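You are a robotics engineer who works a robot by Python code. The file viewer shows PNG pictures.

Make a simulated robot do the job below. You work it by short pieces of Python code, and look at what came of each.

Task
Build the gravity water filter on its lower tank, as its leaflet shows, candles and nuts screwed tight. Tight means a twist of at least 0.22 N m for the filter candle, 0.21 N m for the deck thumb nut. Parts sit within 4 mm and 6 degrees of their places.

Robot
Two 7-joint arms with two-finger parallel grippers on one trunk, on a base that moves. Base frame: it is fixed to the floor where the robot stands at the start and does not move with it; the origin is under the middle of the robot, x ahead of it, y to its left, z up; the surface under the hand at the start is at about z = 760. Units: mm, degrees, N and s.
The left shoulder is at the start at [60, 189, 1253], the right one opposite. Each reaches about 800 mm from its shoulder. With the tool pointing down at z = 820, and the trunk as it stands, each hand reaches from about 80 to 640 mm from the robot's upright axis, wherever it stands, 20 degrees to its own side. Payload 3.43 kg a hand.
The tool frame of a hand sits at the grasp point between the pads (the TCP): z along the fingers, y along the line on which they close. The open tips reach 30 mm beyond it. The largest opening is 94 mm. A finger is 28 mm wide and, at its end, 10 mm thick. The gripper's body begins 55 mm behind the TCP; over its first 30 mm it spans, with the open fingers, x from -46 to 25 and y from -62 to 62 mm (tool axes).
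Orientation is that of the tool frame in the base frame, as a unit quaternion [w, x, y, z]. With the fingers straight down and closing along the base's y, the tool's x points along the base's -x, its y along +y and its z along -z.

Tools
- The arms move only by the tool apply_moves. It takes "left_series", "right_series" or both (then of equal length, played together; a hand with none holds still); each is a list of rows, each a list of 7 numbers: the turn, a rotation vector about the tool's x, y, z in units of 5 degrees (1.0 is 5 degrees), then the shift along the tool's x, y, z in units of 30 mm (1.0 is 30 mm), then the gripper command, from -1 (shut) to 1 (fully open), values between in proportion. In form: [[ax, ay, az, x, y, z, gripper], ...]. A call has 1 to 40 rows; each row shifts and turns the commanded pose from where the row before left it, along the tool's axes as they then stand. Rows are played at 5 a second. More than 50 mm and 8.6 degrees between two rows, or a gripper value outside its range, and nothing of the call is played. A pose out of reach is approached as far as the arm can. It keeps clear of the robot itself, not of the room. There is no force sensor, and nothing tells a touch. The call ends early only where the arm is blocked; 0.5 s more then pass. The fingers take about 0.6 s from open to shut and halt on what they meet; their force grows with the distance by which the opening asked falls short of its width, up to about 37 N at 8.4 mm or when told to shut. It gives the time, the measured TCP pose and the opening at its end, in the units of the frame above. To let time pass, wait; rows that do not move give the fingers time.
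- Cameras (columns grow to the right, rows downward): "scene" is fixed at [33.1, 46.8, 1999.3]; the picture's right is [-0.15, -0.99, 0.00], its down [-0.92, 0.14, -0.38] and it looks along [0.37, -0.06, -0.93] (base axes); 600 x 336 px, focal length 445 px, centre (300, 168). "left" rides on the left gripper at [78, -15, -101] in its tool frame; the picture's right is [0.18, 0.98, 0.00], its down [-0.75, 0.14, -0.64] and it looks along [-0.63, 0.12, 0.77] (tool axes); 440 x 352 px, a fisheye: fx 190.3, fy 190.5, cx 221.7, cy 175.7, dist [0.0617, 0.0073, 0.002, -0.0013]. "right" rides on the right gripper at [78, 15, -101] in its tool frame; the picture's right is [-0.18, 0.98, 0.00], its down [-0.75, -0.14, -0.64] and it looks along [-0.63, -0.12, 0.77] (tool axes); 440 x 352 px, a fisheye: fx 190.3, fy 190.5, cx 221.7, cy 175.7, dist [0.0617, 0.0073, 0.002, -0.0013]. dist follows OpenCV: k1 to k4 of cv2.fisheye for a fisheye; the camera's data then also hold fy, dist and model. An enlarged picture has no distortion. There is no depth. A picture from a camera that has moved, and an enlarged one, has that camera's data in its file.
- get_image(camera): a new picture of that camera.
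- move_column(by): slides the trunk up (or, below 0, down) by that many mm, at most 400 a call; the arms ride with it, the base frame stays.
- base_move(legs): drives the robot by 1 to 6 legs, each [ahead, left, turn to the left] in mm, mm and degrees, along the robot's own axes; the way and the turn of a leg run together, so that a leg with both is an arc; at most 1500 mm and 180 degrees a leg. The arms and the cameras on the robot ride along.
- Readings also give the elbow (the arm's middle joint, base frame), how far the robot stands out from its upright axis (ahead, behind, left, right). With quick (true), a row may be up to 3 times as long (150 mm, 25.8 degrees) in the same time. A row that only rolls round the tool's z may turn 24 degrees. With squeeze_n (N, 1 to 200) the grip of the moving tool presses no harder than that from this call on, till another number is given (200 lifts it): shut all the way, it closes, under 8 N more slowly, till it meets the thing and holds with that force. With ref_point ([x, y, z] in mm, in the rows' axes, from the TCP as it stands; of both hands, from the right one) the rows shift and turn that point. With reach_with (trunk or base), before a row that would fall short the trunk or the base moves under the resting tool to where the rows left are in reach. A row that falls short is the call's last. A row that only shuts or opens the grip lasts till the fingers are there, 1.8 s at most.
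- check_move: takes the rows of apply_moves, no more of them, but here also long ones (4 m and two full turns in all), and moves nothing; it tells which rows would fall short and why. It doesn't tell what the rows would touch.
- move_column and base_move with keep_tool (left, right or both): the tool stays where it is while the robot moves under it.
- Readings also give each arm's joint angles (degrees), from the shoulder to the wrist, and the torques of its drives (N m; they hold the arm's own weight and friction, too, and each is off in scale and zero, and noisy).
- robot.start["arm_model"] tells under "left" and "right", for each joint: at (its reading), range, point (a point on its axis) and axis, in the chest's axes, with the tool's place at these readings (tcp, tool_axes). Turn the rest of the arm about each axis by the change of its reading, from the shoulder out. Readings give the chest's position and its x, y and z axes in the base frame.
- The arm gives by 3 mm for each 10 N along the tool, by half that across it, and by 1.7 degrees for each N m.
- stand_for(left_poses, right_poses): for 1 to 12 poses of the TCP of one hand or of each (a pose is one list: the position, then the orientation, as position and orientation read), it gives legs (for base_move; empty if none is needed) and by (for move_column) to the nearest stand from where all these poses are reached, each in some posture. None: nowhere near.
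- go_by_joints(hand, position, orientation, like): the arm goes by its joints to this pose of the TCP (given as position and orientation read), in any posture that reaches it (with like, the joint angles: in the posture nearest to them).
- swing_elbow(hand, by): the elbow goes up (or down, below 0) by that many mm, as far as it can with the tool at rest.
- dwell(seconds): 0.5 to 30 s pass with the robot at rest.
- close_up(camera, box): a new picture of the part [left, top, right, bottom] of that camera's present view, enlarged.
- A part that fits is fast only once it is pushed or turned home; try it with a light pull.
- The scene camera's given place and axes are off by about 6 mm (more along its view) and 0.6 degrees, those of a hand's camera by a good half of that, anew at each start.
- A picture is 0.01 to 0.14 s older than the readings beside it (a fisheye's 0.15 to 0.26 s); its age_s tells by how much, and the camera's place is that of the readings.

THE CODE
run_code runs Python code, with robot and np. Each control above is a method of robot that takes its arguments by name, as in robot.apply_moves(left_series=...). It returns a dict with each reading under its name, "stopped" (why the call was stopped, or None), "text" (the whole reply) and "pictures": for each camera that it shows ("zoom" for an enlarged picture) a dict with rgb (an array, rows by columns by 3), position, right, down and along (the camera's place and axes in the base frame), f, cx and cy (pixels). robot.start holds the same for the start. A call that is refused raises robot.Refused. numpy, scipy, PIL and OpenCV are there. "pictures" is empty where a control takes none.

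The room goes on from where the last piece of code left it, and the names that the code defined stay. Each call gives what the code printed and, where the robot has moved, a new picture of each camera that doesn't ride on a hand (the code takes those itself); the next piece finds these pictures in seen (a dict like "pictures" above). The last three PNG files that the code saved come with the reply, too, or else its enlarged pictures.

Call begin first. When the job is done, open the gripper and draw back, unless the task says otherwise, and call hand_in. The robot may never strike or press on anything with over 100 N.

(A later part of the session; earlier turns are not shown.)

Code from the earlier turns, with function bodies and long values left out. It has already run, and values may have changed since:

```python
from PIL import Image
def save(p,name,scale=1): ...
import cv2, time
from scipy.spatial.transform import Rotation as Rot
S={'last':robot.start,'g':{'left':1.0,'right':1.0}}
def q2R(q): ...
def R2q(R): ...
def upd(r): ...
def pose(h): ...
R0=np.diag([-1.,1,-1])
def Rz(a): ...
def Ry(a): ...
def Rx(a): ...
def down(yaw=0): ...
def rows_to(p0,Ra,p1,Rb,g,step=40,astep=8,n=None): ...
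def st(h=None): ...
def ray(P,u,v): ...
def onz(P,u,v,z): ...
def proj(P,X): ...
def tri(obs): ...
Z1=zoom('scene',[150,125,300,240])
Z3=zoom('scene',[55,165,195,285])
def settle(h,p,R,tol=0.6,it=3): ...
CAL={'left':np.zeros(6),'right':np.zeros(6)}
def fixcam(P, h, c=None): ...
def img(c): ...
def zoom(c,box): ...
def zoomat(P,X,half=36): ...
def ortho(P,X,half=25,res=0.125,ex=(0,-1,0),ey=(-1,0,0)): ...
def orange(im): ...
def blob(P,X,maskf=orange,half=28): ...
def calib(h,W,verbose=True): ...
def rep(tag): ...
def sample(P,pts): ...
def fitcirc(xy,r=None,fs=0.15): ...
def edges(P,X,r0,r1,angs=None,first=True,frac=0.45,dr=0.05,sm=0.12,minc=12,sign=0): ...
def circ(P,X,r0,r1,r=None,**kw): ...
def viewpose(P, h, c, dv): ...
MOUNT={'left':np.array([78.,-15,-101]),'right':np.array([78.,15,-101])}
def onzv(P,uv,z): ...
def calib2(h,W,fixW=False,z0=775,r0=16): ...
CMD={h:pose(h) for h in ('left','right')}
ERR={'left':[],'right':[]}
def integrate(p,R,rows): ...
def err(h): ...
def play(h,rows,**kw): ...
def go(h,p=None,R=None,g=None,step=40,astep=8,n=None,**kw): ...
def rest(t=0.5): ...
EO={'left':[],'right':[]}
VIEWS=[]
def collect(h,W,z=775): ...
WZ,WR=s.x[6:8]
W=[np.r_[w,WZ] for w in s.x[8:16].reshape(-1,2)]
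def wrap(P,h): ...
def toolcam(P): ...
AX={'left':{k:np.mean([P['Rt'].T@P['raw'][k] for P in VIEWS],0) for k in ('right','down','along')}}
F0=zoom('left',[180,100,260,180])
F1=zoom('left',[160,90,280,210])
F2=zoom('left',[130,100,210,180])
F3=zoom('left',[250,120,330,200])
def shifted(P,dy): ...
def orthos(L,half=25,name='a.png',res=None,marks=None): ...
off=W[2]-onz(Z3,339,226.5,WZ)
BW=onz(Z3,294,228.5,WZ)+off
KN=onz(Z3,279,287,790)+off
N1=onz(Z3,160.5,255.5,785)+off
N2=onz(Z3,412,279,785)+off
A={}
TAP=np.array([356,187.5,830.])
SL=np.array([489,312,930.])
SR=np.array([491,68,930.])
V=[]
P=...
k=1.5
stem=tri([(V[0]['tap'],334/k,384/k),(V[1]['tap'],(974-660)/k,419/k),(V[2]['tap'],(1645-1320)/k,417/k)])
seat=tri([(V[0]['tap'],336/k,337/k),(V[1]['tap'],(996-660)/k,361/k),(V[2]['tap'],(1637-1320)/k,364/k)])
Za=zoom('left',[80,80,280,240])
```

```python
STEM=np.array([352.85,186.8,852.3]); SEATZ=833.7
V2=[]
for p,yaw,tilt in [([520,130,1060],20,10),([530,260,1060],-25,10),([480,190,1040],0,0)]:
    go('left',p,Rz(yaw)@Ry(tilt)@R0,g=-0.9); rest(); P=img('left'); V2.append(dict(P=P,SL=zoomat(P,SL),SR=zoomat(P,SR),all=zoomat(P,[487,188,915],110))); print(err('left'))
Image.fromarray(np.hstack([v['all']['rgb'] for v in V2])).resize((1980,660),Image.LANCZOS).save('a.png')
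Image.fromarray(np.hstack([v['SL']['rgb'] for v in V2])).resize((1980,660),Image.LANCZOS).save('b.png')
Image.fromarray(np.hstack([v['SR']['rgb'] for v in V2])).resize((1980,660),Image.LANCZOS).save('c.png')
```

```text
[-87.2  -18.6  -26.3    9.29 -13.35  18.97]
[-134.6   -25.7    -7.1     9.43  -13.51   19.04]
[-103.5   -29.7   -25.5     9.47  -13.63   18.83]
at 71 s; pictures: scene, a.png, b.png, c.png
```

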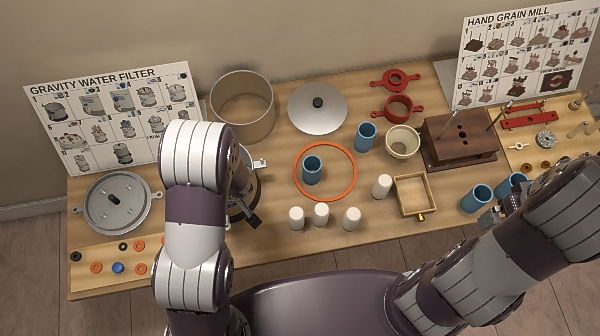

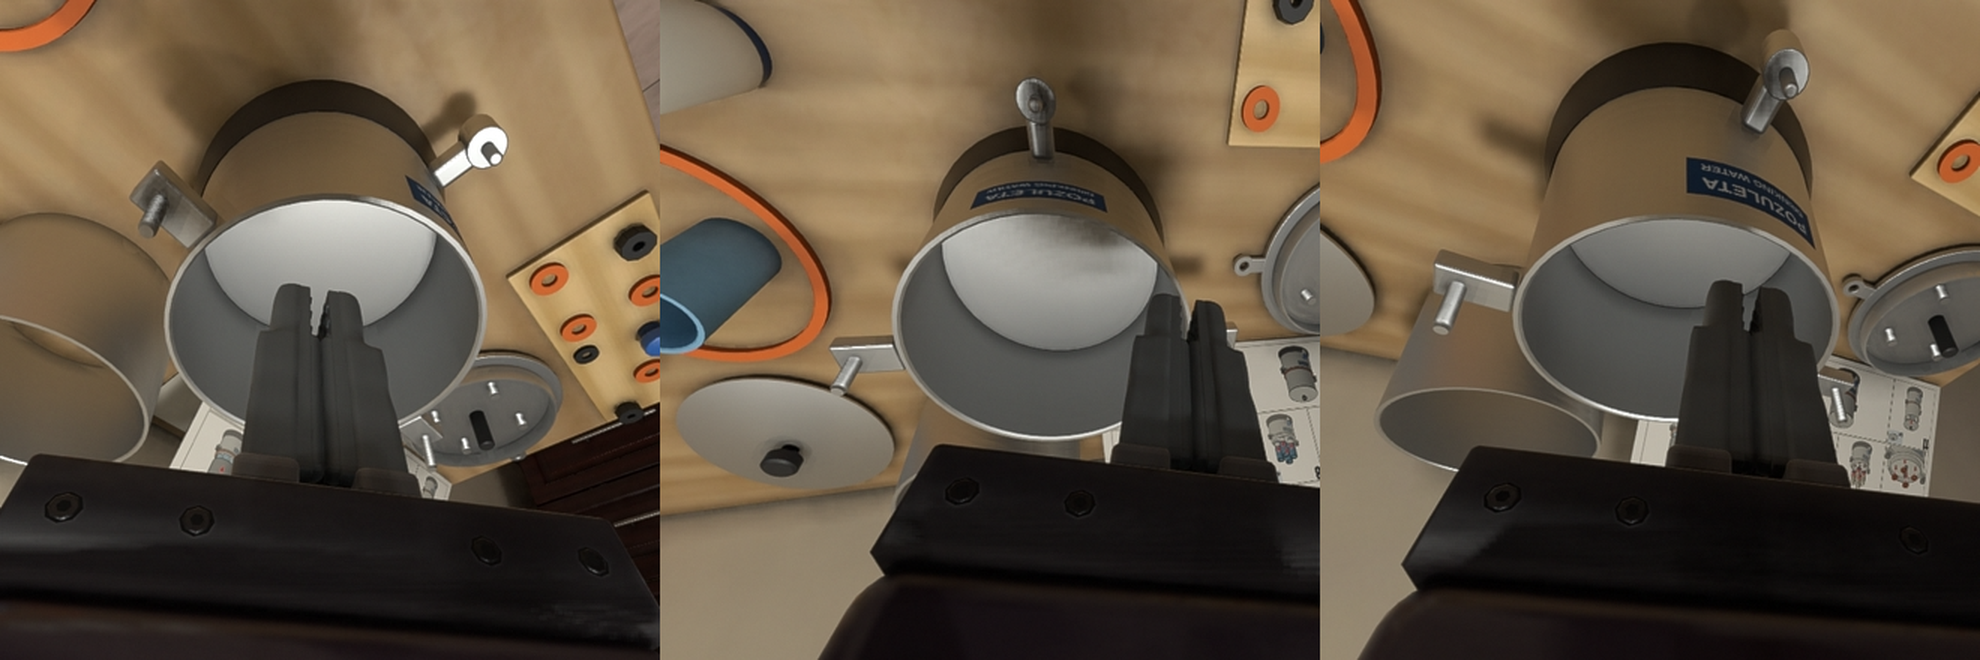

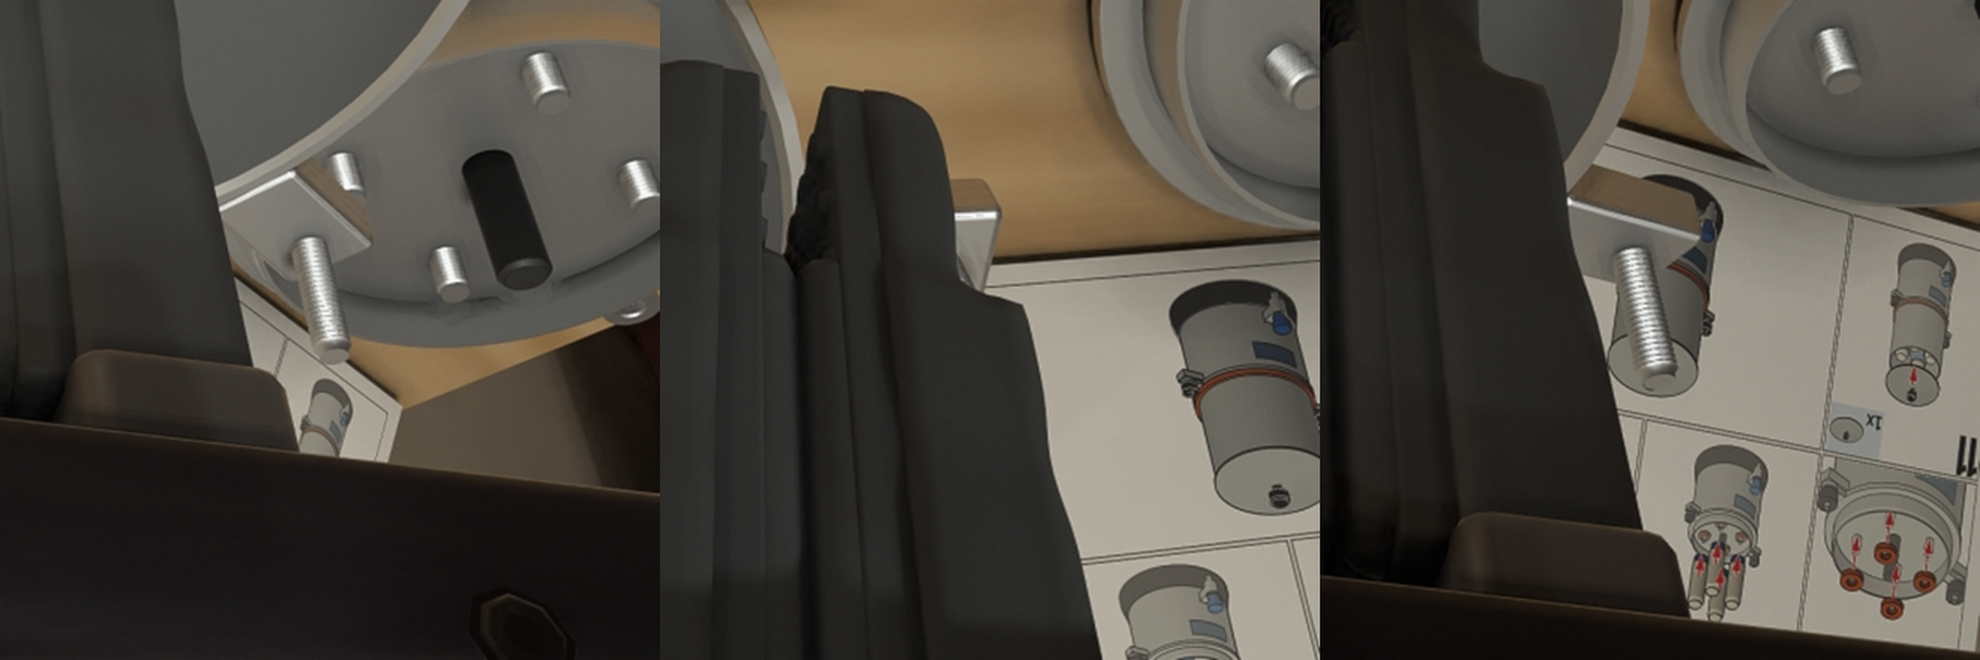

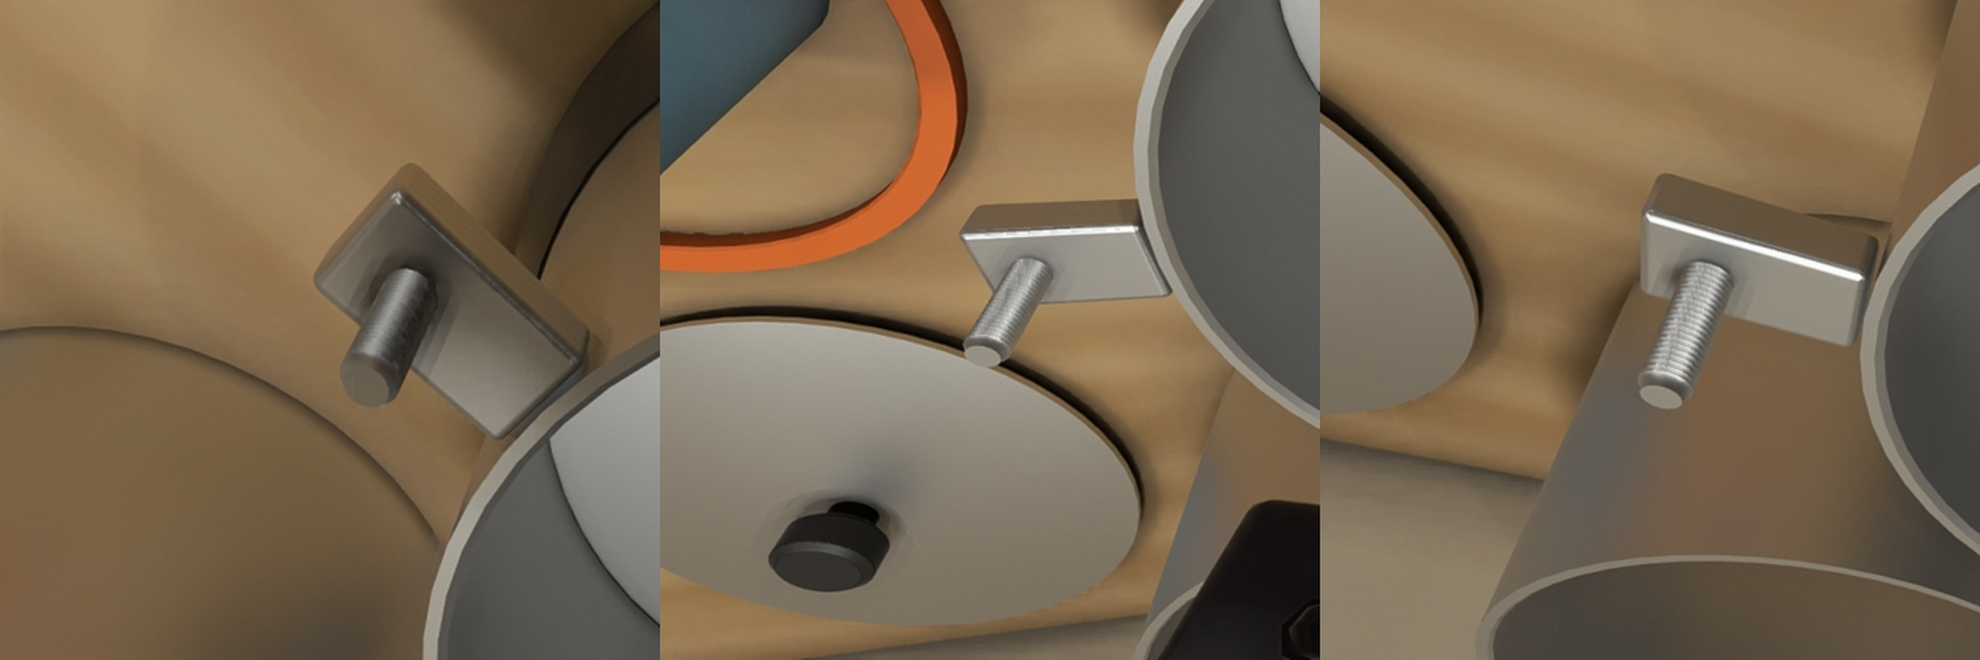

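```python
print(S['last']['text'])
CMD['left']=pose('left')
rows=rows_to(*CMD['left'],np.array([520,130,1060.]),Rz(20)@Ry(10)@R0,-0.9)
r=robot.check_move(left_series=rows); print(r)
rows=rows_to(*CMD['left'],np.array([400,190,1020.]),R0,-0.9)
r=robot.check_move(left_series=rows); print(r)
SRt=tri([(V2[0]['SR'],365/k,384/k),(V2[1]['SR'],(982-660)/k,355/k),(V2[2]['SR'],(1661-1320)/k,397/k),(V[2]['SR'],361/k,415/k)]); print(SRt)
SLt=tri([(V2[0]['SL'],333/k,355/k),(V2[2]['SL'],(1659-1320)/k,381/k),(Z1|{'position':Z1['position']+off},133,140)]); print(SLt)
for z in (905,915,925):
    print(z,[np.round(np.r_[circ(v['all'],[487,188,z],80,105,angs=np.r_[60:330:4],first=False)[:2]],1) for v in V2])
```

```text
t: 71.2
left_position: [376.5, 160.3, 1014.5]
left_orientation: [0.118, -0.163, 0.976, 0.082]
left_gripper_width: 4.0
left_joint angles: [-14.1, 30.2, 14.6, 128.3, 82.6, -14.0, -50.4]
left_joint torques: [0.12, -12.21, -4.83, -1.97, 0.02, -0.37, -0.1]
left_elbow: [268.1, 135.5, 1474.8]
right_position: [201.2, -424.5, 1128.8]
right_orientation: [0.002, 0.0, 1.0, 0.002]
right_gripper_width: 94.0
right_joint angles: [59.3, 5.6, 13.8, 128.9, 0.5, 31.7, -59.8]
right_joint torques: [-0.12, -6.92, -6.6, -4.2, -0.04, 0.02, -0.1]
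right_elbow: [112.1, -274.1, 1547.9]
trunk travel left (down, up): [-822.0, 168.0]
robot x, y, heading: [-2.9, 3.5, 0.1]
stands out: [413.0, 230.0, 267.0, 486.0]
chest position: [0.7, -1.5, 1248.8]
chest axes: [[1.0, 0.0, -0.0008], [0.0, 1.0, 0.0009], [0.0008, -0.0009, 1.0]]
{'stopped': None, 'text': 'left hand would fall short: row 2, 3, 4 (row 2: joint 3, 5 at its end (1 is at the shoulder); short by 11.0 mm and 3.0 degrees; the last pose is in reach with the trunk moved by 50.0 mm; with reach_with the robot looks for a place from which the rows are in reach)', 'left hand would fall short': 'row 2, 3, 4 (row 2: joint 3, 5 at its end (1 is at the shoulder); short by 11.0 mm and 3.0 degrees; the last pose is in reach with the trunk moved by 50.0 mm; with reach_with the robot looks for a place from which the rows are in reach)', 'pictures': {}}
{'stopped': None, 'text': 'left hand would fall short: row 4 (row 4: joint 5 at its end (1 is at the shoulder); short by 9.0 mm and 6.0 degrees; another posture of the arm reaches the last pose; with reach_with the robot looks for a place from which the rows are in reach)', 'left hand would fall short': 'row 4 (row 4: joint 5 at its end (1 is at the shoulder); short by 9.0 mm and 6.0 degrees; another posture of the arm reaches the last pose; with reach_with the robot looks for a place from which the rows are in reach)', 'pictures': {}}
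(array([483.36,  67.27, 946.72]), [0.15, 0.31, 0.22, 0.05])
(array([482.84, 307.86, 946.05]), [0.87, 0.78, 0.62])
905 [array([490.9, 195.7, 905. ,  96.9]), array([494.1, 185.6, 905. ,  97.5]), array([498.5, 192.2, 905. , 100.4])]
915 [array([485.9, 188.9, 915. ,  92.5]), array([486.7, 186.5, 915. ,  93.7]), array([489.1, 188.4, 915. ,  95.5])]
925 [array([480.3, 181.7, 925. ,  88.2]), array([479.8, 187.4, 925. ,  90.2]), array([476.8, 182.7, 925. ,  89.8])]
at 71 s; pictures: scene
```

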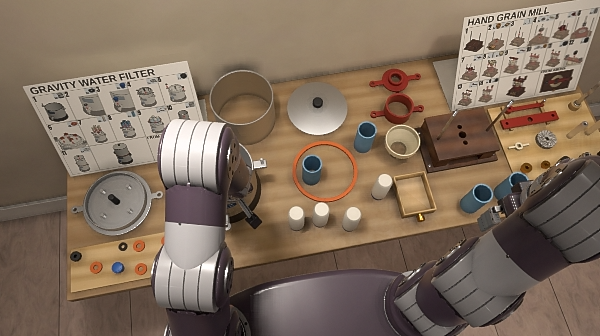

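```python
AM=robot.start['arm_model']
def fk(h,q,r=None):
    r=S['last'] if r is None else r; m=AM[h]; T=np.eye(4)
    for a,a0,pt,ax in zip(q,m['at'],m['point'],m['axis']):
        ax=np.array(ax)/np.linalg.norm(ax); R=Rot.from_rotvec(np.radians(a-a0)*ax).as_matrix(); M=np.eye(4); M[:3,:3]=R; M[:3,3]=np.array(pt)-R@np.array(pt); T=T@M
    p=T[:3,:3]@np.array(m['tcp'])+T[:3,3]; R=T[:3,:3]@np.array(m['tool_axes']).T
    C=np.array(r['chest axes']).T
    return np.array(r['chest position'])+C@p, C@R
for h in ('left','right'): print(fk(h,S['last'][h+'_joint angles'])[0],pose(h)[0])
def play(h,rows,check=True,tol=8,**kw):
    r=None
    for i in range(0,len(rows),40):
        ch=rows[i:i+40]
        if check:
            c=robot.check_move(**{h+'_series':ch})
            if 'would fall short' in c['text']: raise RuntimeError('not played: '+c['text'])
        r=upd(robot.apply_moves(**{h+'_series':ch},**kw))
        S['g'][h]=ch[-1][6]
        CMD[h]=integrate(*CMD[h],ch); e=err(h)
        if r['stopped'] or np.linalg.norm(e[:3])>tol or np.linalg.norm(e[3:])>4:
            CMD[h]=pose(h); raise RuntimeError('off by %s: '%e+r['text'])
    ERR[h].append(err(h))
    return r
def joints(h,p,R,like=None):
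    kw={} if like is None else {'like':[float(a) for a in like]}
    r=upd(robot.go_by_joints(hand=h,position=[float(a) for a in p],orientation=R2q(R),**kw)); CMD[h]=(np.array(p,float),R); print(r['stopped'],err(h)); return r
go('left',[320,220,1050]); st('left')
joints('left',[320,300,1050],down(0),like=[20,25,20,110,0,25,-20]); st('left')
```

```text
[ 376.12  157.25 1013.91] [ 376.5  160.3 1014.5]
[ 200.   -425.92 1127.4 ] [ 201.2 -424.5 1128.8]
left t 72.2 p [ 322.1  218.  1046.4] yaw 17.9 z [0.206, 0.195, -0.959] w 4.0 j [-2.8, 11.3, 26.0, 136.4, 66.6, -12.8, -45.6] tq [0.47, -9.12, -4.2, -1.86, -0.02, -0.49, -0.03] stop None
None [ 0.6  -0.5  -0.7  -0.11  0.    0.11]
left t 74.7 p [ 320.6  299.5 1049.3] yaw 0.1 z [0.0, -0.002, -1.0] w 4.0 j [23.3, 16.3, 21.9, 124.8, 0.1, 17.1, -23.2] tq [0.13, -11.34, -4.97, -2.32, 0.07, 0.04, -0.1] stop None
at 75 s; pictures: scene
```

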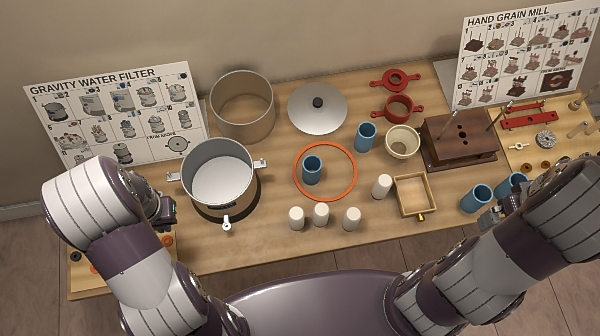

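```python
go('left',[250,640,1050],down(0),g=0)
CMD['right']=pose('right')
go('right',[300,-100,1080],down(0),g=1)
go('right',[330,100,1030],down(0)); st('right')
W4=W+[]
def collect2(h):
    rest(); P=img(h); out=[]
    for i,w in enumerate(W):
        u,v=proj(P,w)[0]
        if not(30<u<410 and 22<v<215): out.append(None); continue
        Z=zoomat(P,w,half=36); b=blob(Z,w)
        if b is None or b[2]<0.97 or not 29<b[1]<39: out.append('bad'); continue
        C,r,E,fr=circ(Z,b[0],12.5,20,sm=0.25); C,r,E,fr=circ(Z,C,r-2,r+2,sm=0.25)
        if fr<0.8: out.append('bad2'); continue
        EO[h].append((i,Z,proj(Z,E),len(VIEWS))); out.append(np.round(np.r_[C[:2],r],1).tolist())
    P['tap']=zoomat(P,STEM); VIEWS.append(P); print(err(h),out)
collect2('right')
for p,yaw in [([300,250,1000],0),([290,330,900],0),([290,340,900],60),([290,340,900],110),([320,370,880],-30)]:
    try: go('right',p,down(yaw)); collect2('right')
    except RuntimeError as e: print(e)
st('right')
Image.fromarray(np.hstack([v['rgb'] for v in VIEWS[-4:]])).save('a.png')
```

```text
right t 82.3 p [ 330.2  101.1 1029.5] yaw 0.1 z [0.0, 0.0, -1.0] w 94.0 j [-46.8, 35.5, 14.4, 102.0, 0.1, 28.0, 46.7] tq [0.24, -12.68, -8.38, -3.87, 0.03, -0.05, -0.14] stop None
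[1.6  1.6  0.   0.11 0.   0.11] [None, [288.4, 445.2, 16.2], 'bad2', [357.0, 370.4, 16.3]]
[ 1.1  -0.5   0.1   0.11  0.    0.11] ['bad2', [288.9, 442.5, 16.2], [354.7, 446.9, 16.2], [357.3, 367.8, 16.2]]
not played: right hand would fall short: row 4 (row 4: joint 6 at its end (1 is at the shoulder); short by 7.0 mm and 0.0 degrees; no clear posture reaches the last pose from here; it does with the base 71.0 mm ahead and 71.0 to the left; it does with the tool turned by [15.0, 0.0, 0.0] degrees about the base axes; with reach_with the robot looks for a place from which the rows are in reach)
not played: right hand would fall short: row 7, 8 (row 7: joint 6 at its end (1 is at the shoulder); short by 6.0 mm and 2.0 degrees; no clear posture reaches the last pose from here; it does with the base 71.0 mm ahead and 71.0 to the left; it does with the tool turned by [13.0, -7.0, 0.0] degrees about the base axes; with reach_with the robot looks for a place from which the rows are in reach)
not played: right hand would fall short: row 12, 13, 14 (row 12: joint 6 at its end (1 is at the shoulder); short by 3.0 mm and 2.0 degrees; no clear posture reaches the last pose from here; it does with the base 71.0 mm ahead and 71.0 to the left; it does with the tool turned by [14.0, -6.0, 0.0] degrees about the base axes; with reach_with the robot looks for a place from which the rows are in reach)
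not played: right hand would fall short: row 3, 4, 5 (row 3: joint 6 at its end (1 is at the shoulder); short by 11.0 mm and 2.0 degrees; no clear posture reaches the last pose from here; it does with the base 71.0 mm ahead and 71.0 to the left; it does with the tool turned by [26.0, -15.0, 0.0] degrees about the base axes; with reach_with the robot looks for a place from which the rows are in reach)
right t 84.7 p [ 301.1  249.5 1000.1] yaw 0.1 z [-0.0, 0.002, -1.0] w 94.0 j [-61.1, 56.0, 6.9, 74.7, 0.1, 42.2, 61.0] tq [0.2, -16.57, -9.92, -4.72, -0.02, -0.05, -0.11] stop None
at 85 s; pictures: scene, a.png
```

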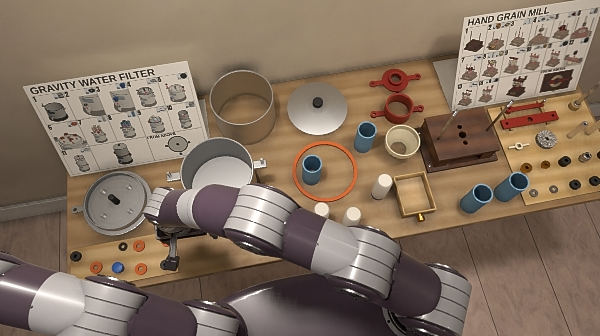

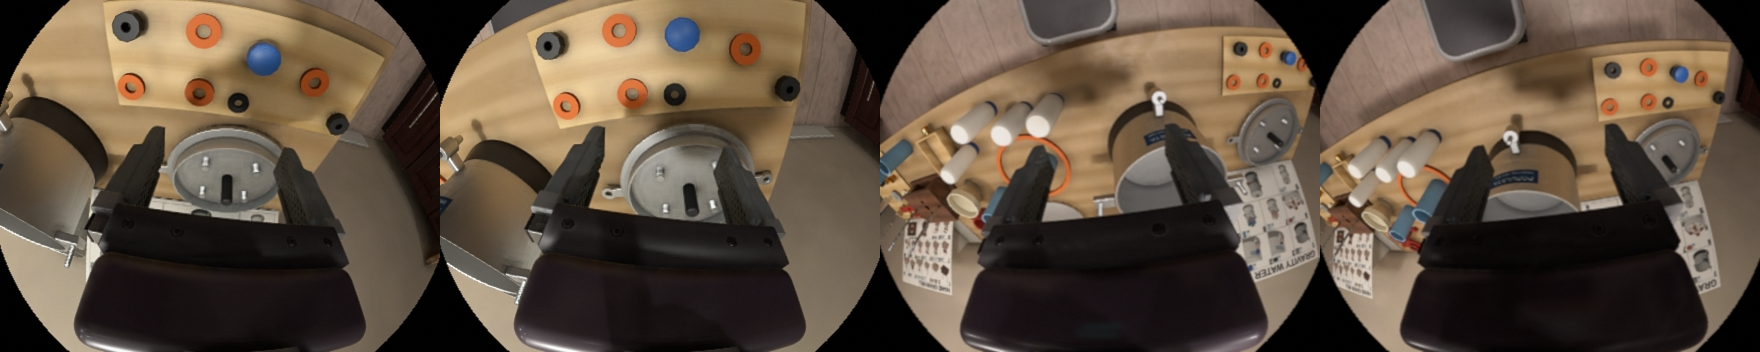

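```python
for p,yaw in [([300,270,1000],45),([300,270,1000],95),([310,270,1000],-40),([310,270,1000],0)]:
    try: go('right',p,down(yaw)); collect2('right')
    except RuntimeError as e: print(e)
s=calib2('right',W,fixW=True,z0=WZ,r0=WR)
RV=[v for v in VIEWS if v['h']=='right']
AX['right']={k:np.mean([P['Rt'].T@P['raw'][k] for P in RV],0) for k in ('right','down','along')}
G2=zoom('right',[120,120,200,200]); G3=zoom('right',[240,100,320,180])
go('right',g=-0.95,n=5); rest(); G0=zoom('right',[180,100,260,180]); st('right')
Image.fromarray(np.hstack([G2['rgb'],G3['rgb'],G0['rgb']])).resize((1980,660),Image.LANCZOS).save('a.png')
```

```text
[ 1.2   1.7   0.6  -0.18  0.42 -0.23] ['bad', 'bad', [352.5, 449.3, 16.2], [355.1, 370.0, 16.2]]
[ 0.8   1.8   0.8  -0.17  0.15  0.11] [[305.3, 565.2, 16.2], [282.5, 442.4, 16.2], [348.0, 446.4, 16.2], [350.6, 367.2, 16.1]]
[ 1.1  -1.2   0.8   0.16  0.43  0.01] [None, None, [356.7, 441.8, 16.1], [359.5, 363.2, 16.1]]
[ 0.7   1.    1.5  -0.23  0.11  0.11] [[312.2, 564.3, 16.2], [289.3, 441.6, 16.2], [354.9, 445.8, 16.2], [357.5, 366.8, 16.2]]
c [ 0.33  0.4   0.28  1.19 -1.26  2.27] sd [0.07 0.07 0.18 0.49 0.54 1.49]
z,r [773.71  15.93] [1.38 0.03]
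[[309.13 556.59]
 [286.2  436.3 ]
 [350.92 440.05]
 [353.28 362.2 ]]
[[-0.06  0.04 -0.08  0.24  0.19 -0.45]
 [-0.04 -0.02 -0.02  0.46 -0.29  0.19]
 [-0.04  0.06  0.   -0.39 -0.55  0.15]
 [ 0.    0.15  0.05 -0.02  0.29 -0.04]
 [ 0.    0.05 -0.01 -0.32 -0.02  0.2 ]
 [-0.06 -0.09  0.03 -0.14  0.4  -0.11]]
rms 0.07708610685836799
right t 97.9 p [ 310.4  270.4 1001.2] yaw 0.1 z [-0.004, -0.002, -1.0] w 3.2 j [-61.2, 59.5, 7.5, 65.1, 0.3, 47.9, 61.0] tq [-0.08, -16.69, -10.17, -5.45, -0.02, 0.03, -0.11] stop None
at 98 s; pictures: scene, a.png
```

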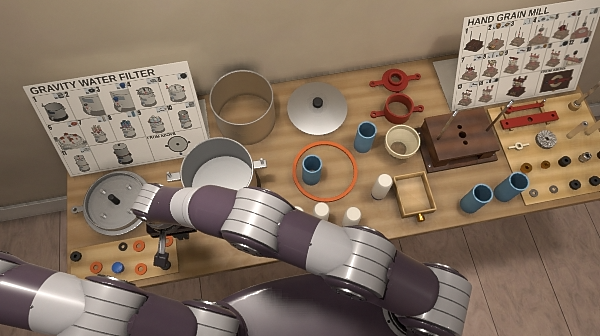

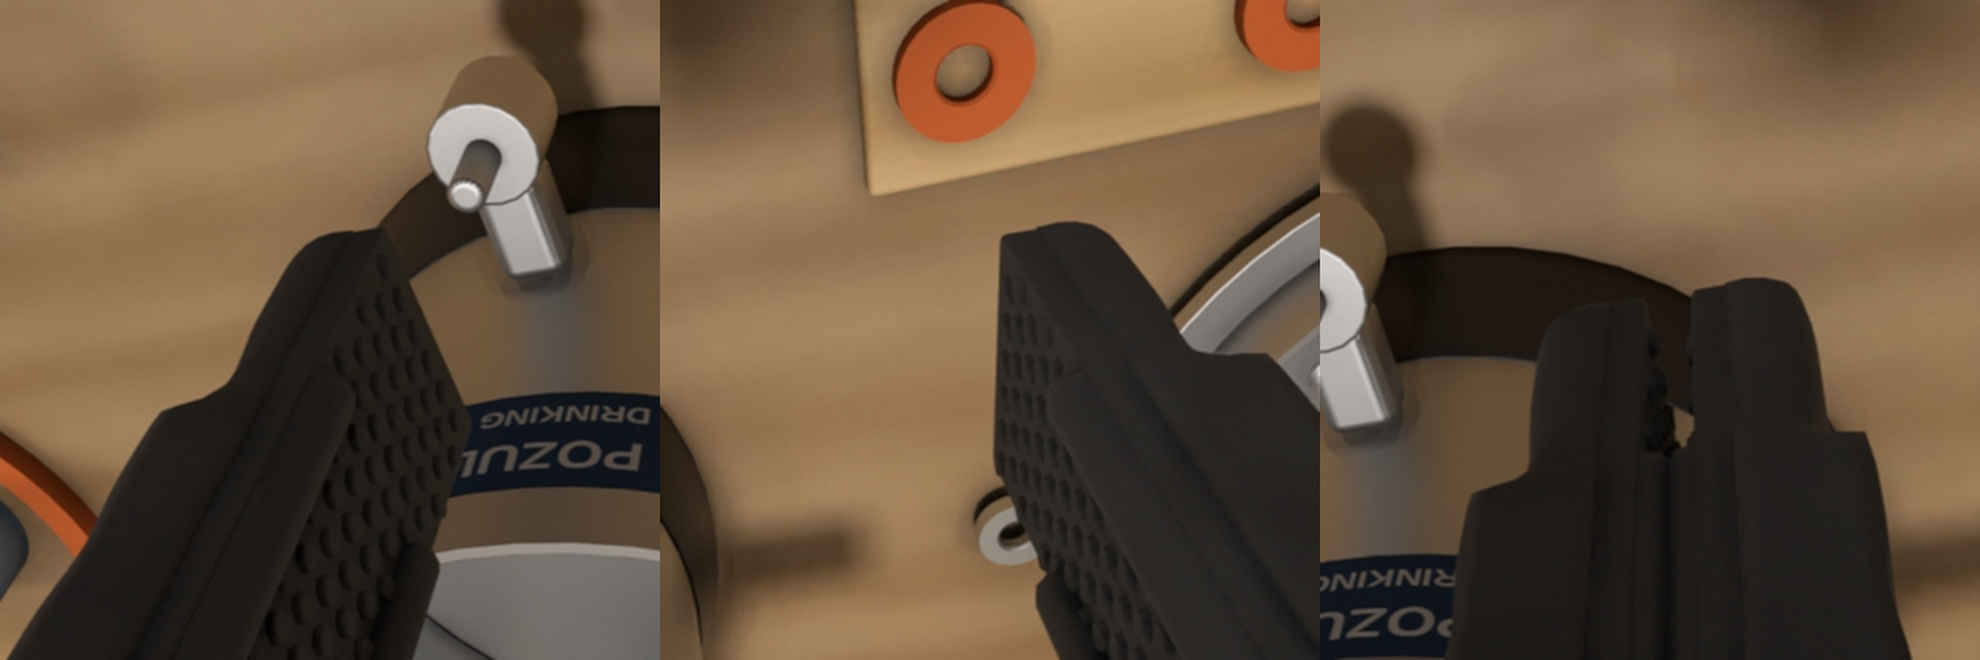

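```python
CAL['right']=s.x[:6].copy()
print('L',tri([(shifted(G0,-1.3),(1645-1320)/k,300/k),(shifted(G2,-47),383/k,228/k)]))
print('R',tri([(shifted(G0,1.3),(1692-1320)/k,289/k),(shifted(G3,47),(1002-660)/k,236/k)]))
def lookpose(h,cam,target,off=18):
    # tool pose that puts the camera at cam with the target 'off' degrees from the tool z towards tool -x, tool y level
    cam=np.array(cam,float); d=np.array(target,float)-cam; yaw=np.degrees(np.arctan2(d[1],d[0]))
    tilt=np.degrees(np.arctan2(np.hypot(d[0],d[1]),-d[2]))-off
    R=Rz(yaw)@Ry(-tilt)@R0
    return cam-R@(MOUNT[h]+CAL[h][3:]),R
p,R=lookpose('right',[353,-70,1000],[353,187,850]); print(p,R)
go('right',[330,0,1040],down(0),g=-0.9)
for RR in (R,):
    print(robot.check_move(right_series=rows_to(*CMD['right'],p,RR,-0.9))['text'])
```

```text
L (array([14.21, -0.42, 30.59]), [0.04, 0.04])
R (array([14.12,  1.57, 30.96]), [0.14, 0.14])
[366.74  54.82 979.03] [[-0.   -1.    0.  ]
 [-0.75  0.    0.67]
 [-0.67  0.   -0.75]]
every row is in reach
at 100 s; pictures: scene
```

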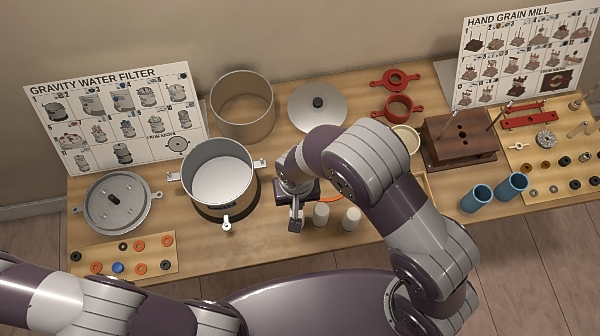

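```python
CAL['right'][3:]=[1.02,-1.8,1.5]
go('right',p,R); rest(); st('right'); PR=img('right'); ZR=zoomat(PR,STEM)
print(proj(ZR,STEM))
go('left',[355,484,1000],down(0),g=-0.1)
go('left',[355,484,840],down(0)); rest(); P=img('left'); B1=zoomat(P,BW); K1=zoomat(P,KN,45)
go('left',[355,484,840],down(70)); rest(); P2=img('left'); B2=zoomat(P2,BW); K2=zoomat(P2,KN,45)
go('left',[355,484,840],down(-70)); rest(); P3=img('left'); B3=zoomat(P3,BW); K3=zoomat(P3,KN,45)
Image.fromarray(np.hstack([PR['rgb'],ZR['rgb'][:352]])).resize((1760,704),Image.LANCZOS).save('a.png')
orthos([(B,[355.5,484,772]) for B in (B1,B2,B3)],half=16,name='b.png')
Image.fromarray(np.hstack([K1['rgb'],K2['rgb'],K3['rgb']])).resize((1980,660),Image.LANCZOS).save('c.png')
```

```text
right t 103.4 p [367.5  55.1 978.8] yaw 89.8 z [-0.002, 0.666, -0.746] w 4.1 j [-18.9, 7.3, 89.3, 57.4, 78.2, 40.3, -139.7] tq [-0.17, -9.88, -8.72, -4.05, 0.27, 0.65, -0.06] stop None
[[215.16 239.61]]
at 114 s; pictures: scene, a.png, b.png, c.png
```

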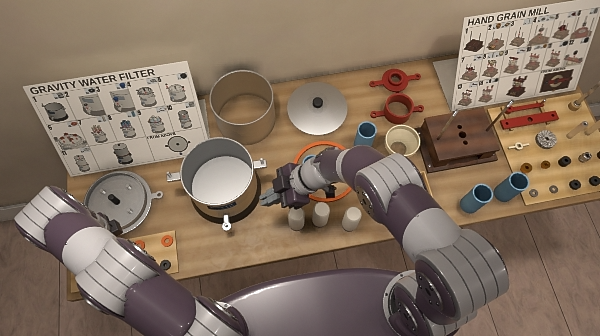

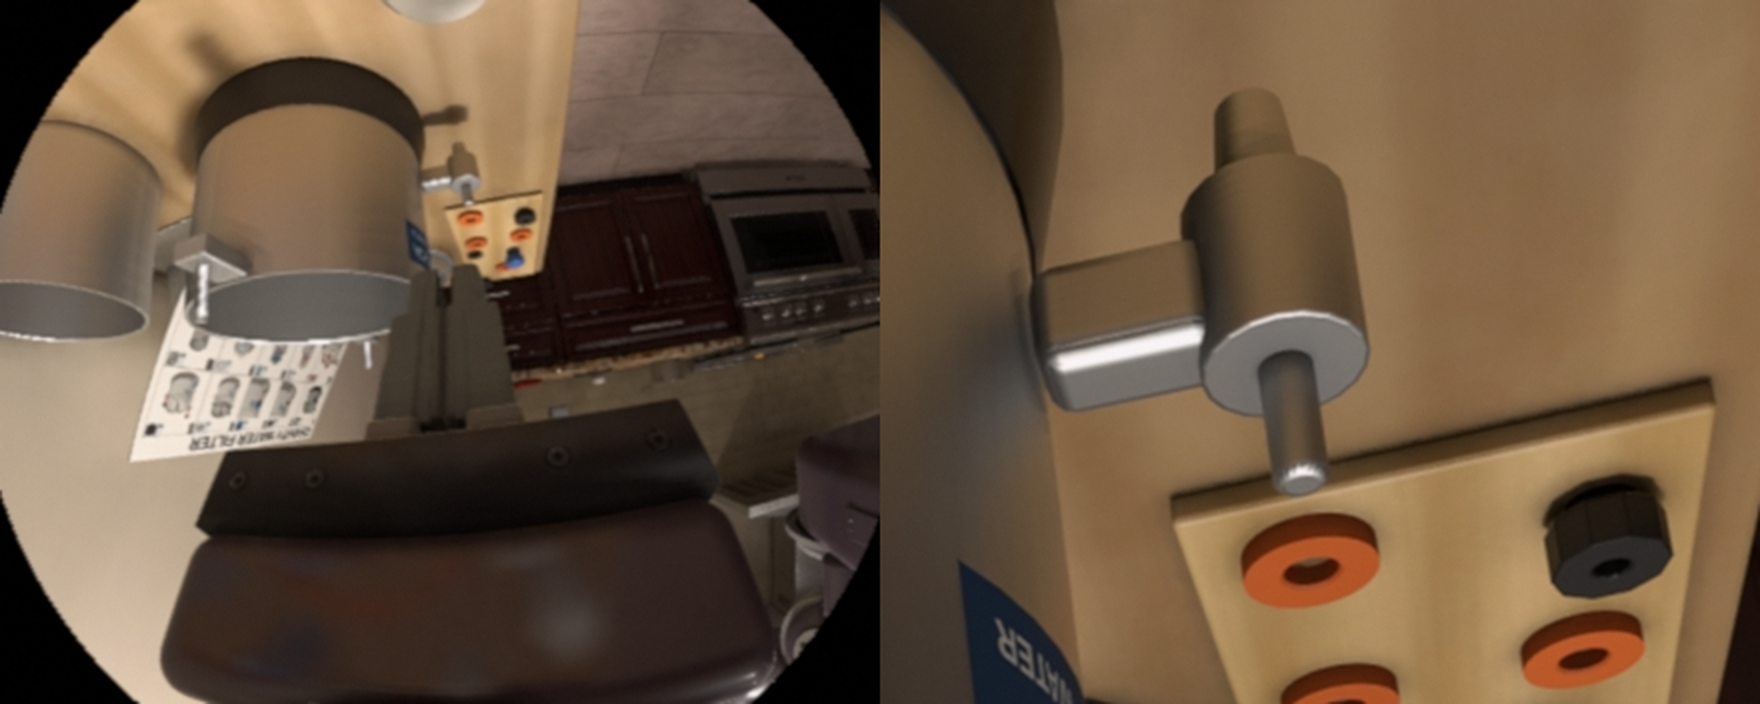

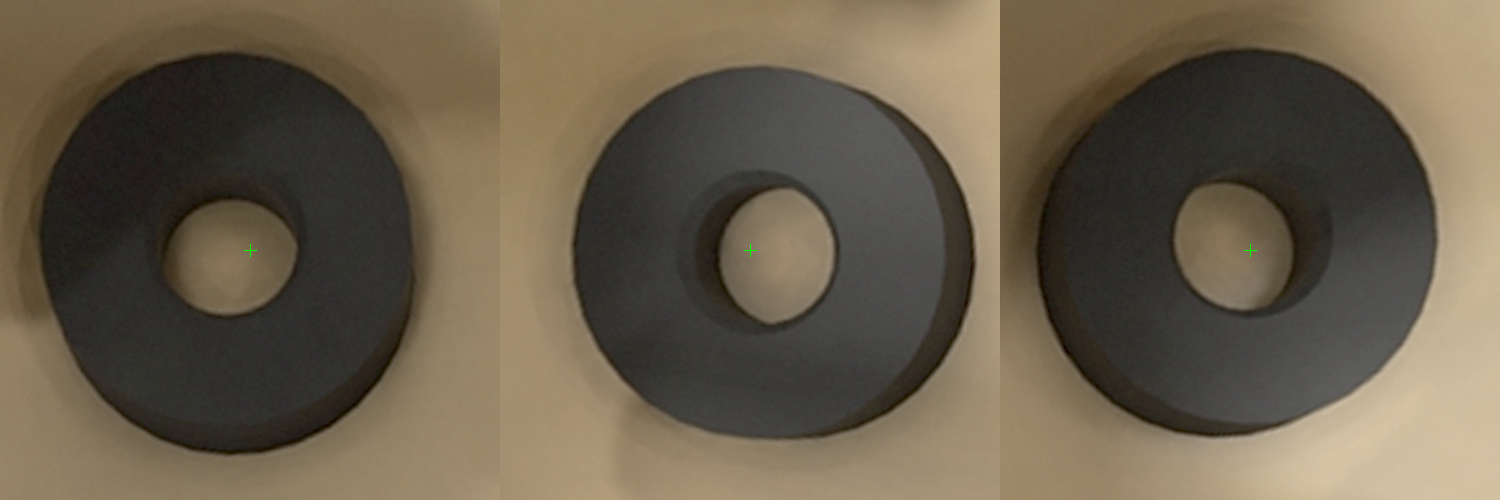

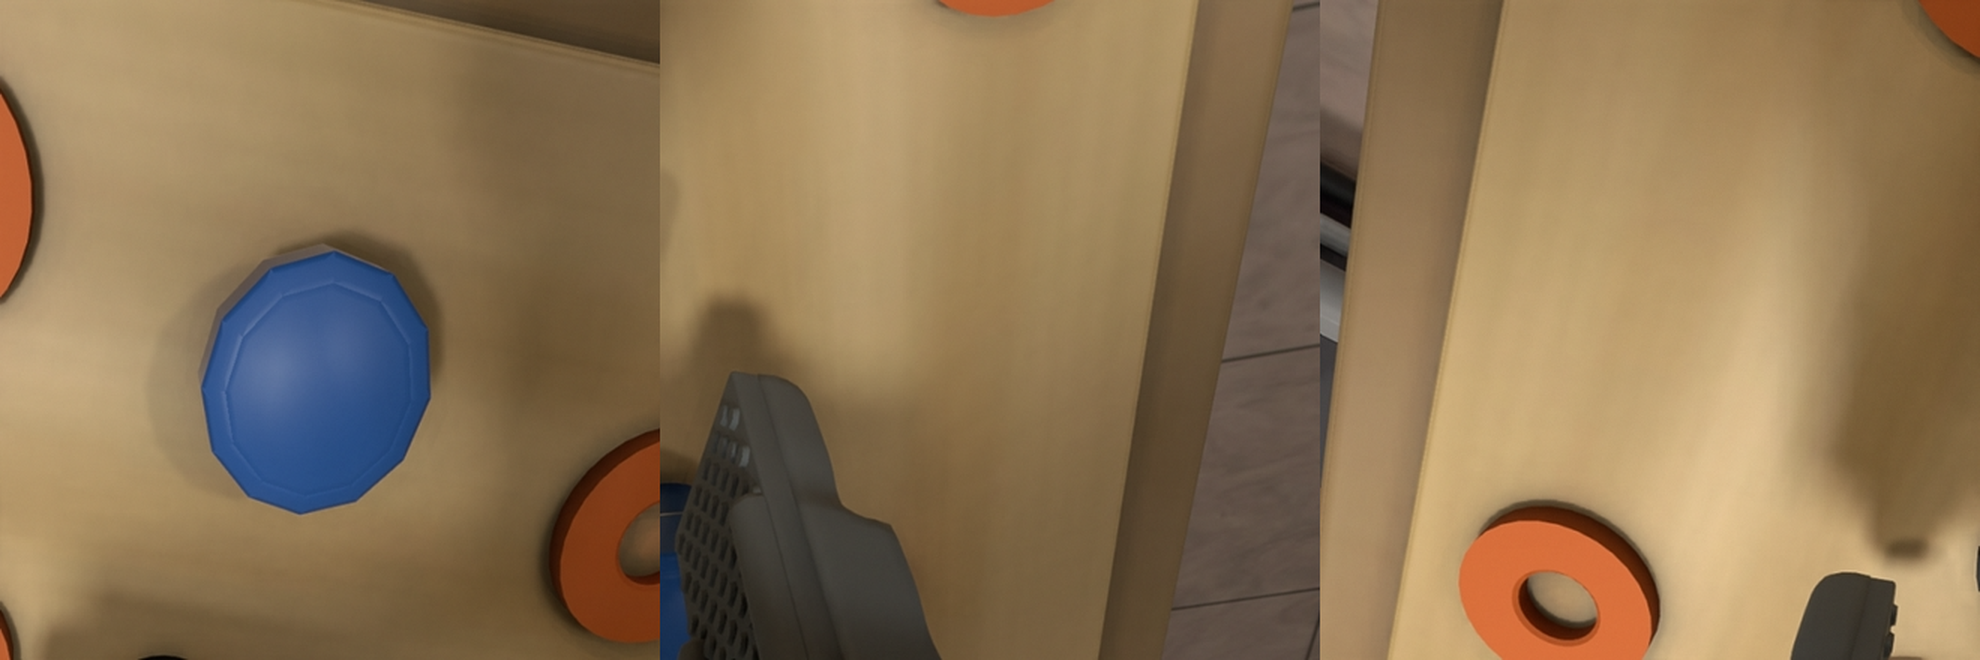

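```python
def gw(w): return float(np.clip(w/47.-1,-1,1))
def view(h,X,half=36):
    P=img(h); return zoomat(P,X,half)
def upright(P,gamma=0.7):
    im=np.rot90(P['rgb'],2) if P.get('h') else P['rgb']
    return (255*(im/255.)**gamma).astype('uint8')
def show(L,name='a.png',size=660,marks=None,gamma=0.7):
    ims=[]
    for j,P in enumerate(L):
        H,Wd=P['rgb'].shape[:2]; sc=size/H
        im=cv2.resize((255*(P['rgb']/255.)**gamma).astype('uint8'),(int(Wd*sc),size),interpolation=cv2.INTER_CUBIC)
        for m in (marks or []):
            for u,v in proj(P,m)*sc:
                if abs(u)<5000 and abs(v)<5000: cv2.circle(im,(int(u),int(v)),1,(0,255,0),-1)
        ims.append(im)
    Image.fromarray(np.hstack(ims)).save(name)
def ring(C,r,n=36):
    a=np.linspace(0,2*np.pi,n,endpoint=False); return np.array(C,float)+r*np.c_[np.cos(a),np.sin(a),0*a]
BW=np.array([356,484.4,772.])
go('left',[356,484.4,815],down(0),g=gw(32)); rest(); Z=view('left',BW); print(Z['tcp'],err('left'))
c=circ(Z,BW,9,15,angs=np.r_[-70:70:3],first=False,r=11.9); print(c[0],c[3])
go('left',[356,484.4,799.2],step=10); rest(); Z2_=view('left',BW); print(Z2_['tcp'],err('left')); st('left')
show([Z,Z2_,view('right',BW)],marks=[ring(BW,12)])
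```

```text
[355.83 485.73 814.57] [-0.2   0.8  -0.4   0.    0.11  0.11]
[355.35 484.58 772.  ] 0.9574468085106383
[355.93 484.43 799.52] [0.5  0.3  0.   0.   0.11 0.11]
left t 117.9 p [356.5 484.7 799.2] yaw 0.1 z [-0.002, -0.0, -1.0] w 32.3 j [44.9, 73.2, 20.7, 70.0, -0.2, 16.1, -44.7] tq [-0.03, -18.44, -5.62, -2.45, -0.01, 0.0, -0.05] stop None
at 118 s; pictures: scene, a.png
```

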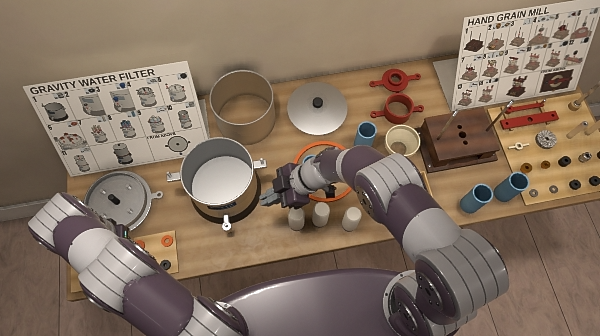

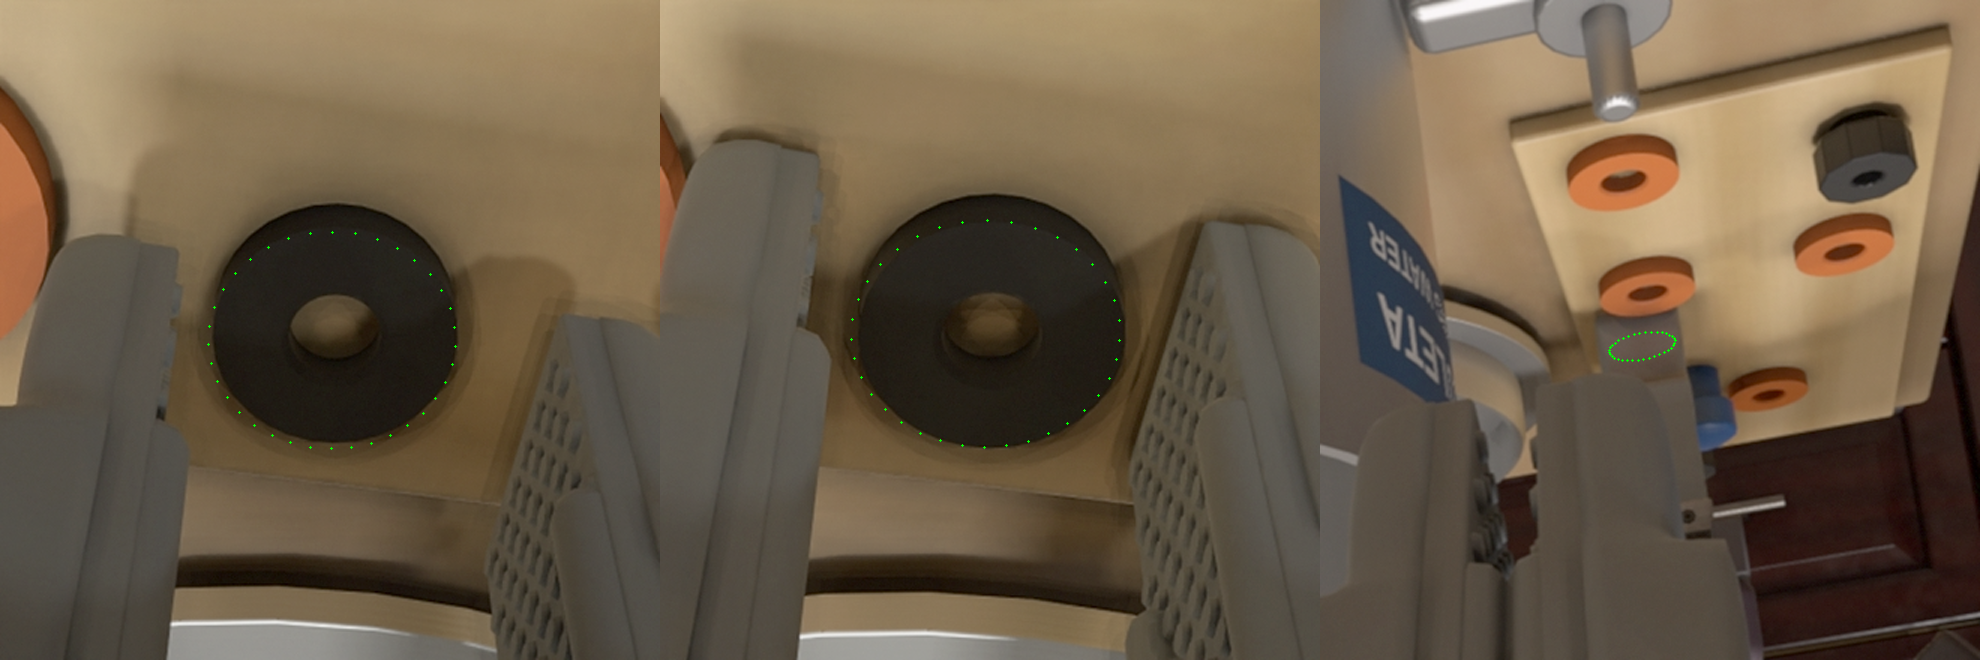

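```python
go('left',[356,484.7,798.4]); 
go('left',g=-1,squeeze_n=12); rest(); st('left')
go('left',[356,484.7,830],step=15); rest(); st('left')
def toolview(h,Xt,half=36):
    P=img(h); u,v=proj(toolcam(P),Xt)[0]; return zoom(h,[u-half,v-half,u+half,v+half])
H=toolview('left',[0,0,28]); HT=toolcam(H)
c=circ(HT,[0,0,26.5],9,15,angs=np.r_[130:230:2],first=False,r=11.9); print(c[0],c[3])
show([HT],marks=[ring(c[0],11.9),ring(c[0]+[0,0,4],11.9),ring(c[0],5.25)],size=880,gamma=0.5)
```

```text
left t 120.3 p [356.  486.3 798.3] yaw 0.1 z [-0.004, -0.002, -1.0] w 22.7 j [45.0, 73.6, 20.5, 69.5, -0.1, 16.4, -44.9] tq [0.1, -17.37, -5.13, -2.0, 0.01, 0.29, -0.04] stop None
left t 122.0 p [354.7 484.5 828.8] yaw 0.1 z [-0.002, -0.004, -1.0] w 22.7 j [45.0, 67.5, 21.5, 74.3, -0.1, 16.9, -44.9] tq [-0.02, -18.14, -5.81, -2.57, 0.01, 0.0, -0.05] stop None
[-1.87  2.   26.5 ] 0.48
at 122 s; pictures: scene, a.png
```

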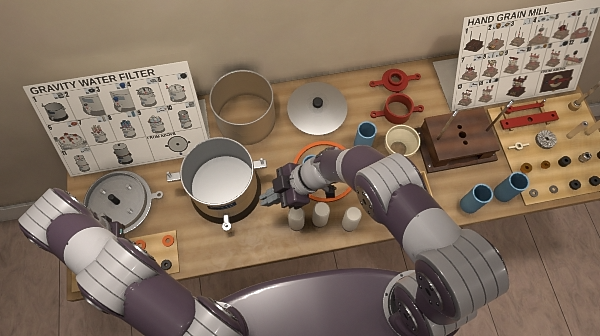

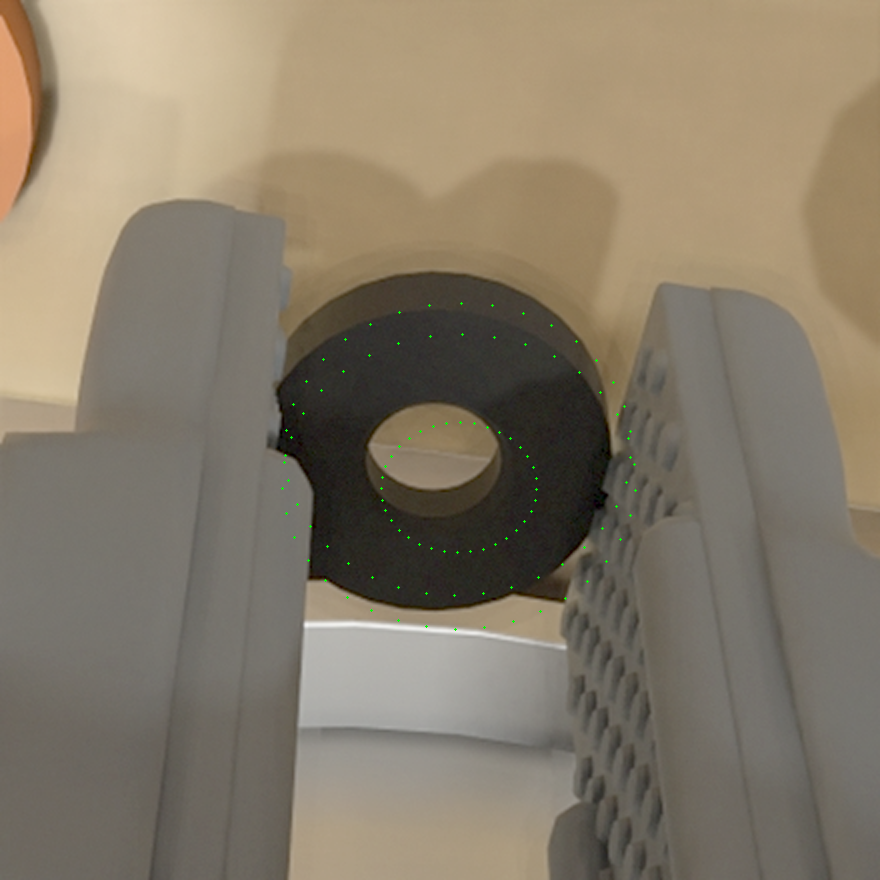

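```python
c=circ(HT,[0,0,30],10,14,angs=np.r_[-50:50:2],first=False,r=11.9); print(c[0],c[3])
print(onz(HT,433/2,459/2,26.8), onz(HT,440/2,458/2,26))
HW=np.array([c[0][0],c[0][1],30.])
def put(h,Xt,X,R,**kw):
    # move so that the tool-frame point Xt comes to the world point X
    return go(h,np.array(X,float)-R@np.array(Xt,float),R,**kw)
go('left',[335,470,920],step=30)
go('left',[335,186.8,920],step=30)
put('left',HW,STEM+[0,0,6],down(0),step=15); rest(); st('left'); print(err('left'))
ZL=view('left',STEM); ZR=view('right',STEM)
def heldw(P,Xt): return P['tcp']+P['Rt']@np.array(Xt,float)
print(heldw(ZL,HW))
show([ZL,ZR],size=880,marks=[ring(STEM,2.7,12),ring(heldw(ZL,HW),11.9)])
```

```text
[ 0.36 -0.17 30.  ] 1.0
[-0.01 -0.13 26.8 ] [ 0.67  0.21 26.  ]
left t 128.0 p [354.5 187.9 888.4] yaw 0.1 z [-0.002, -0.002, -1.0] w 22.7 j [-0.2, 47.2, 34.0, 103.2, -1.4, -4.2, 1.5] tq [0.01, -14.46, -4.45, -0.73, 0.01, -0.03, -0.06] stop None
[ 1.29  0.93  0.1  -0.11  0.11  0.11]
[353.36 187.79 858.71]
at 128 s; pictures: scene, a.png
```

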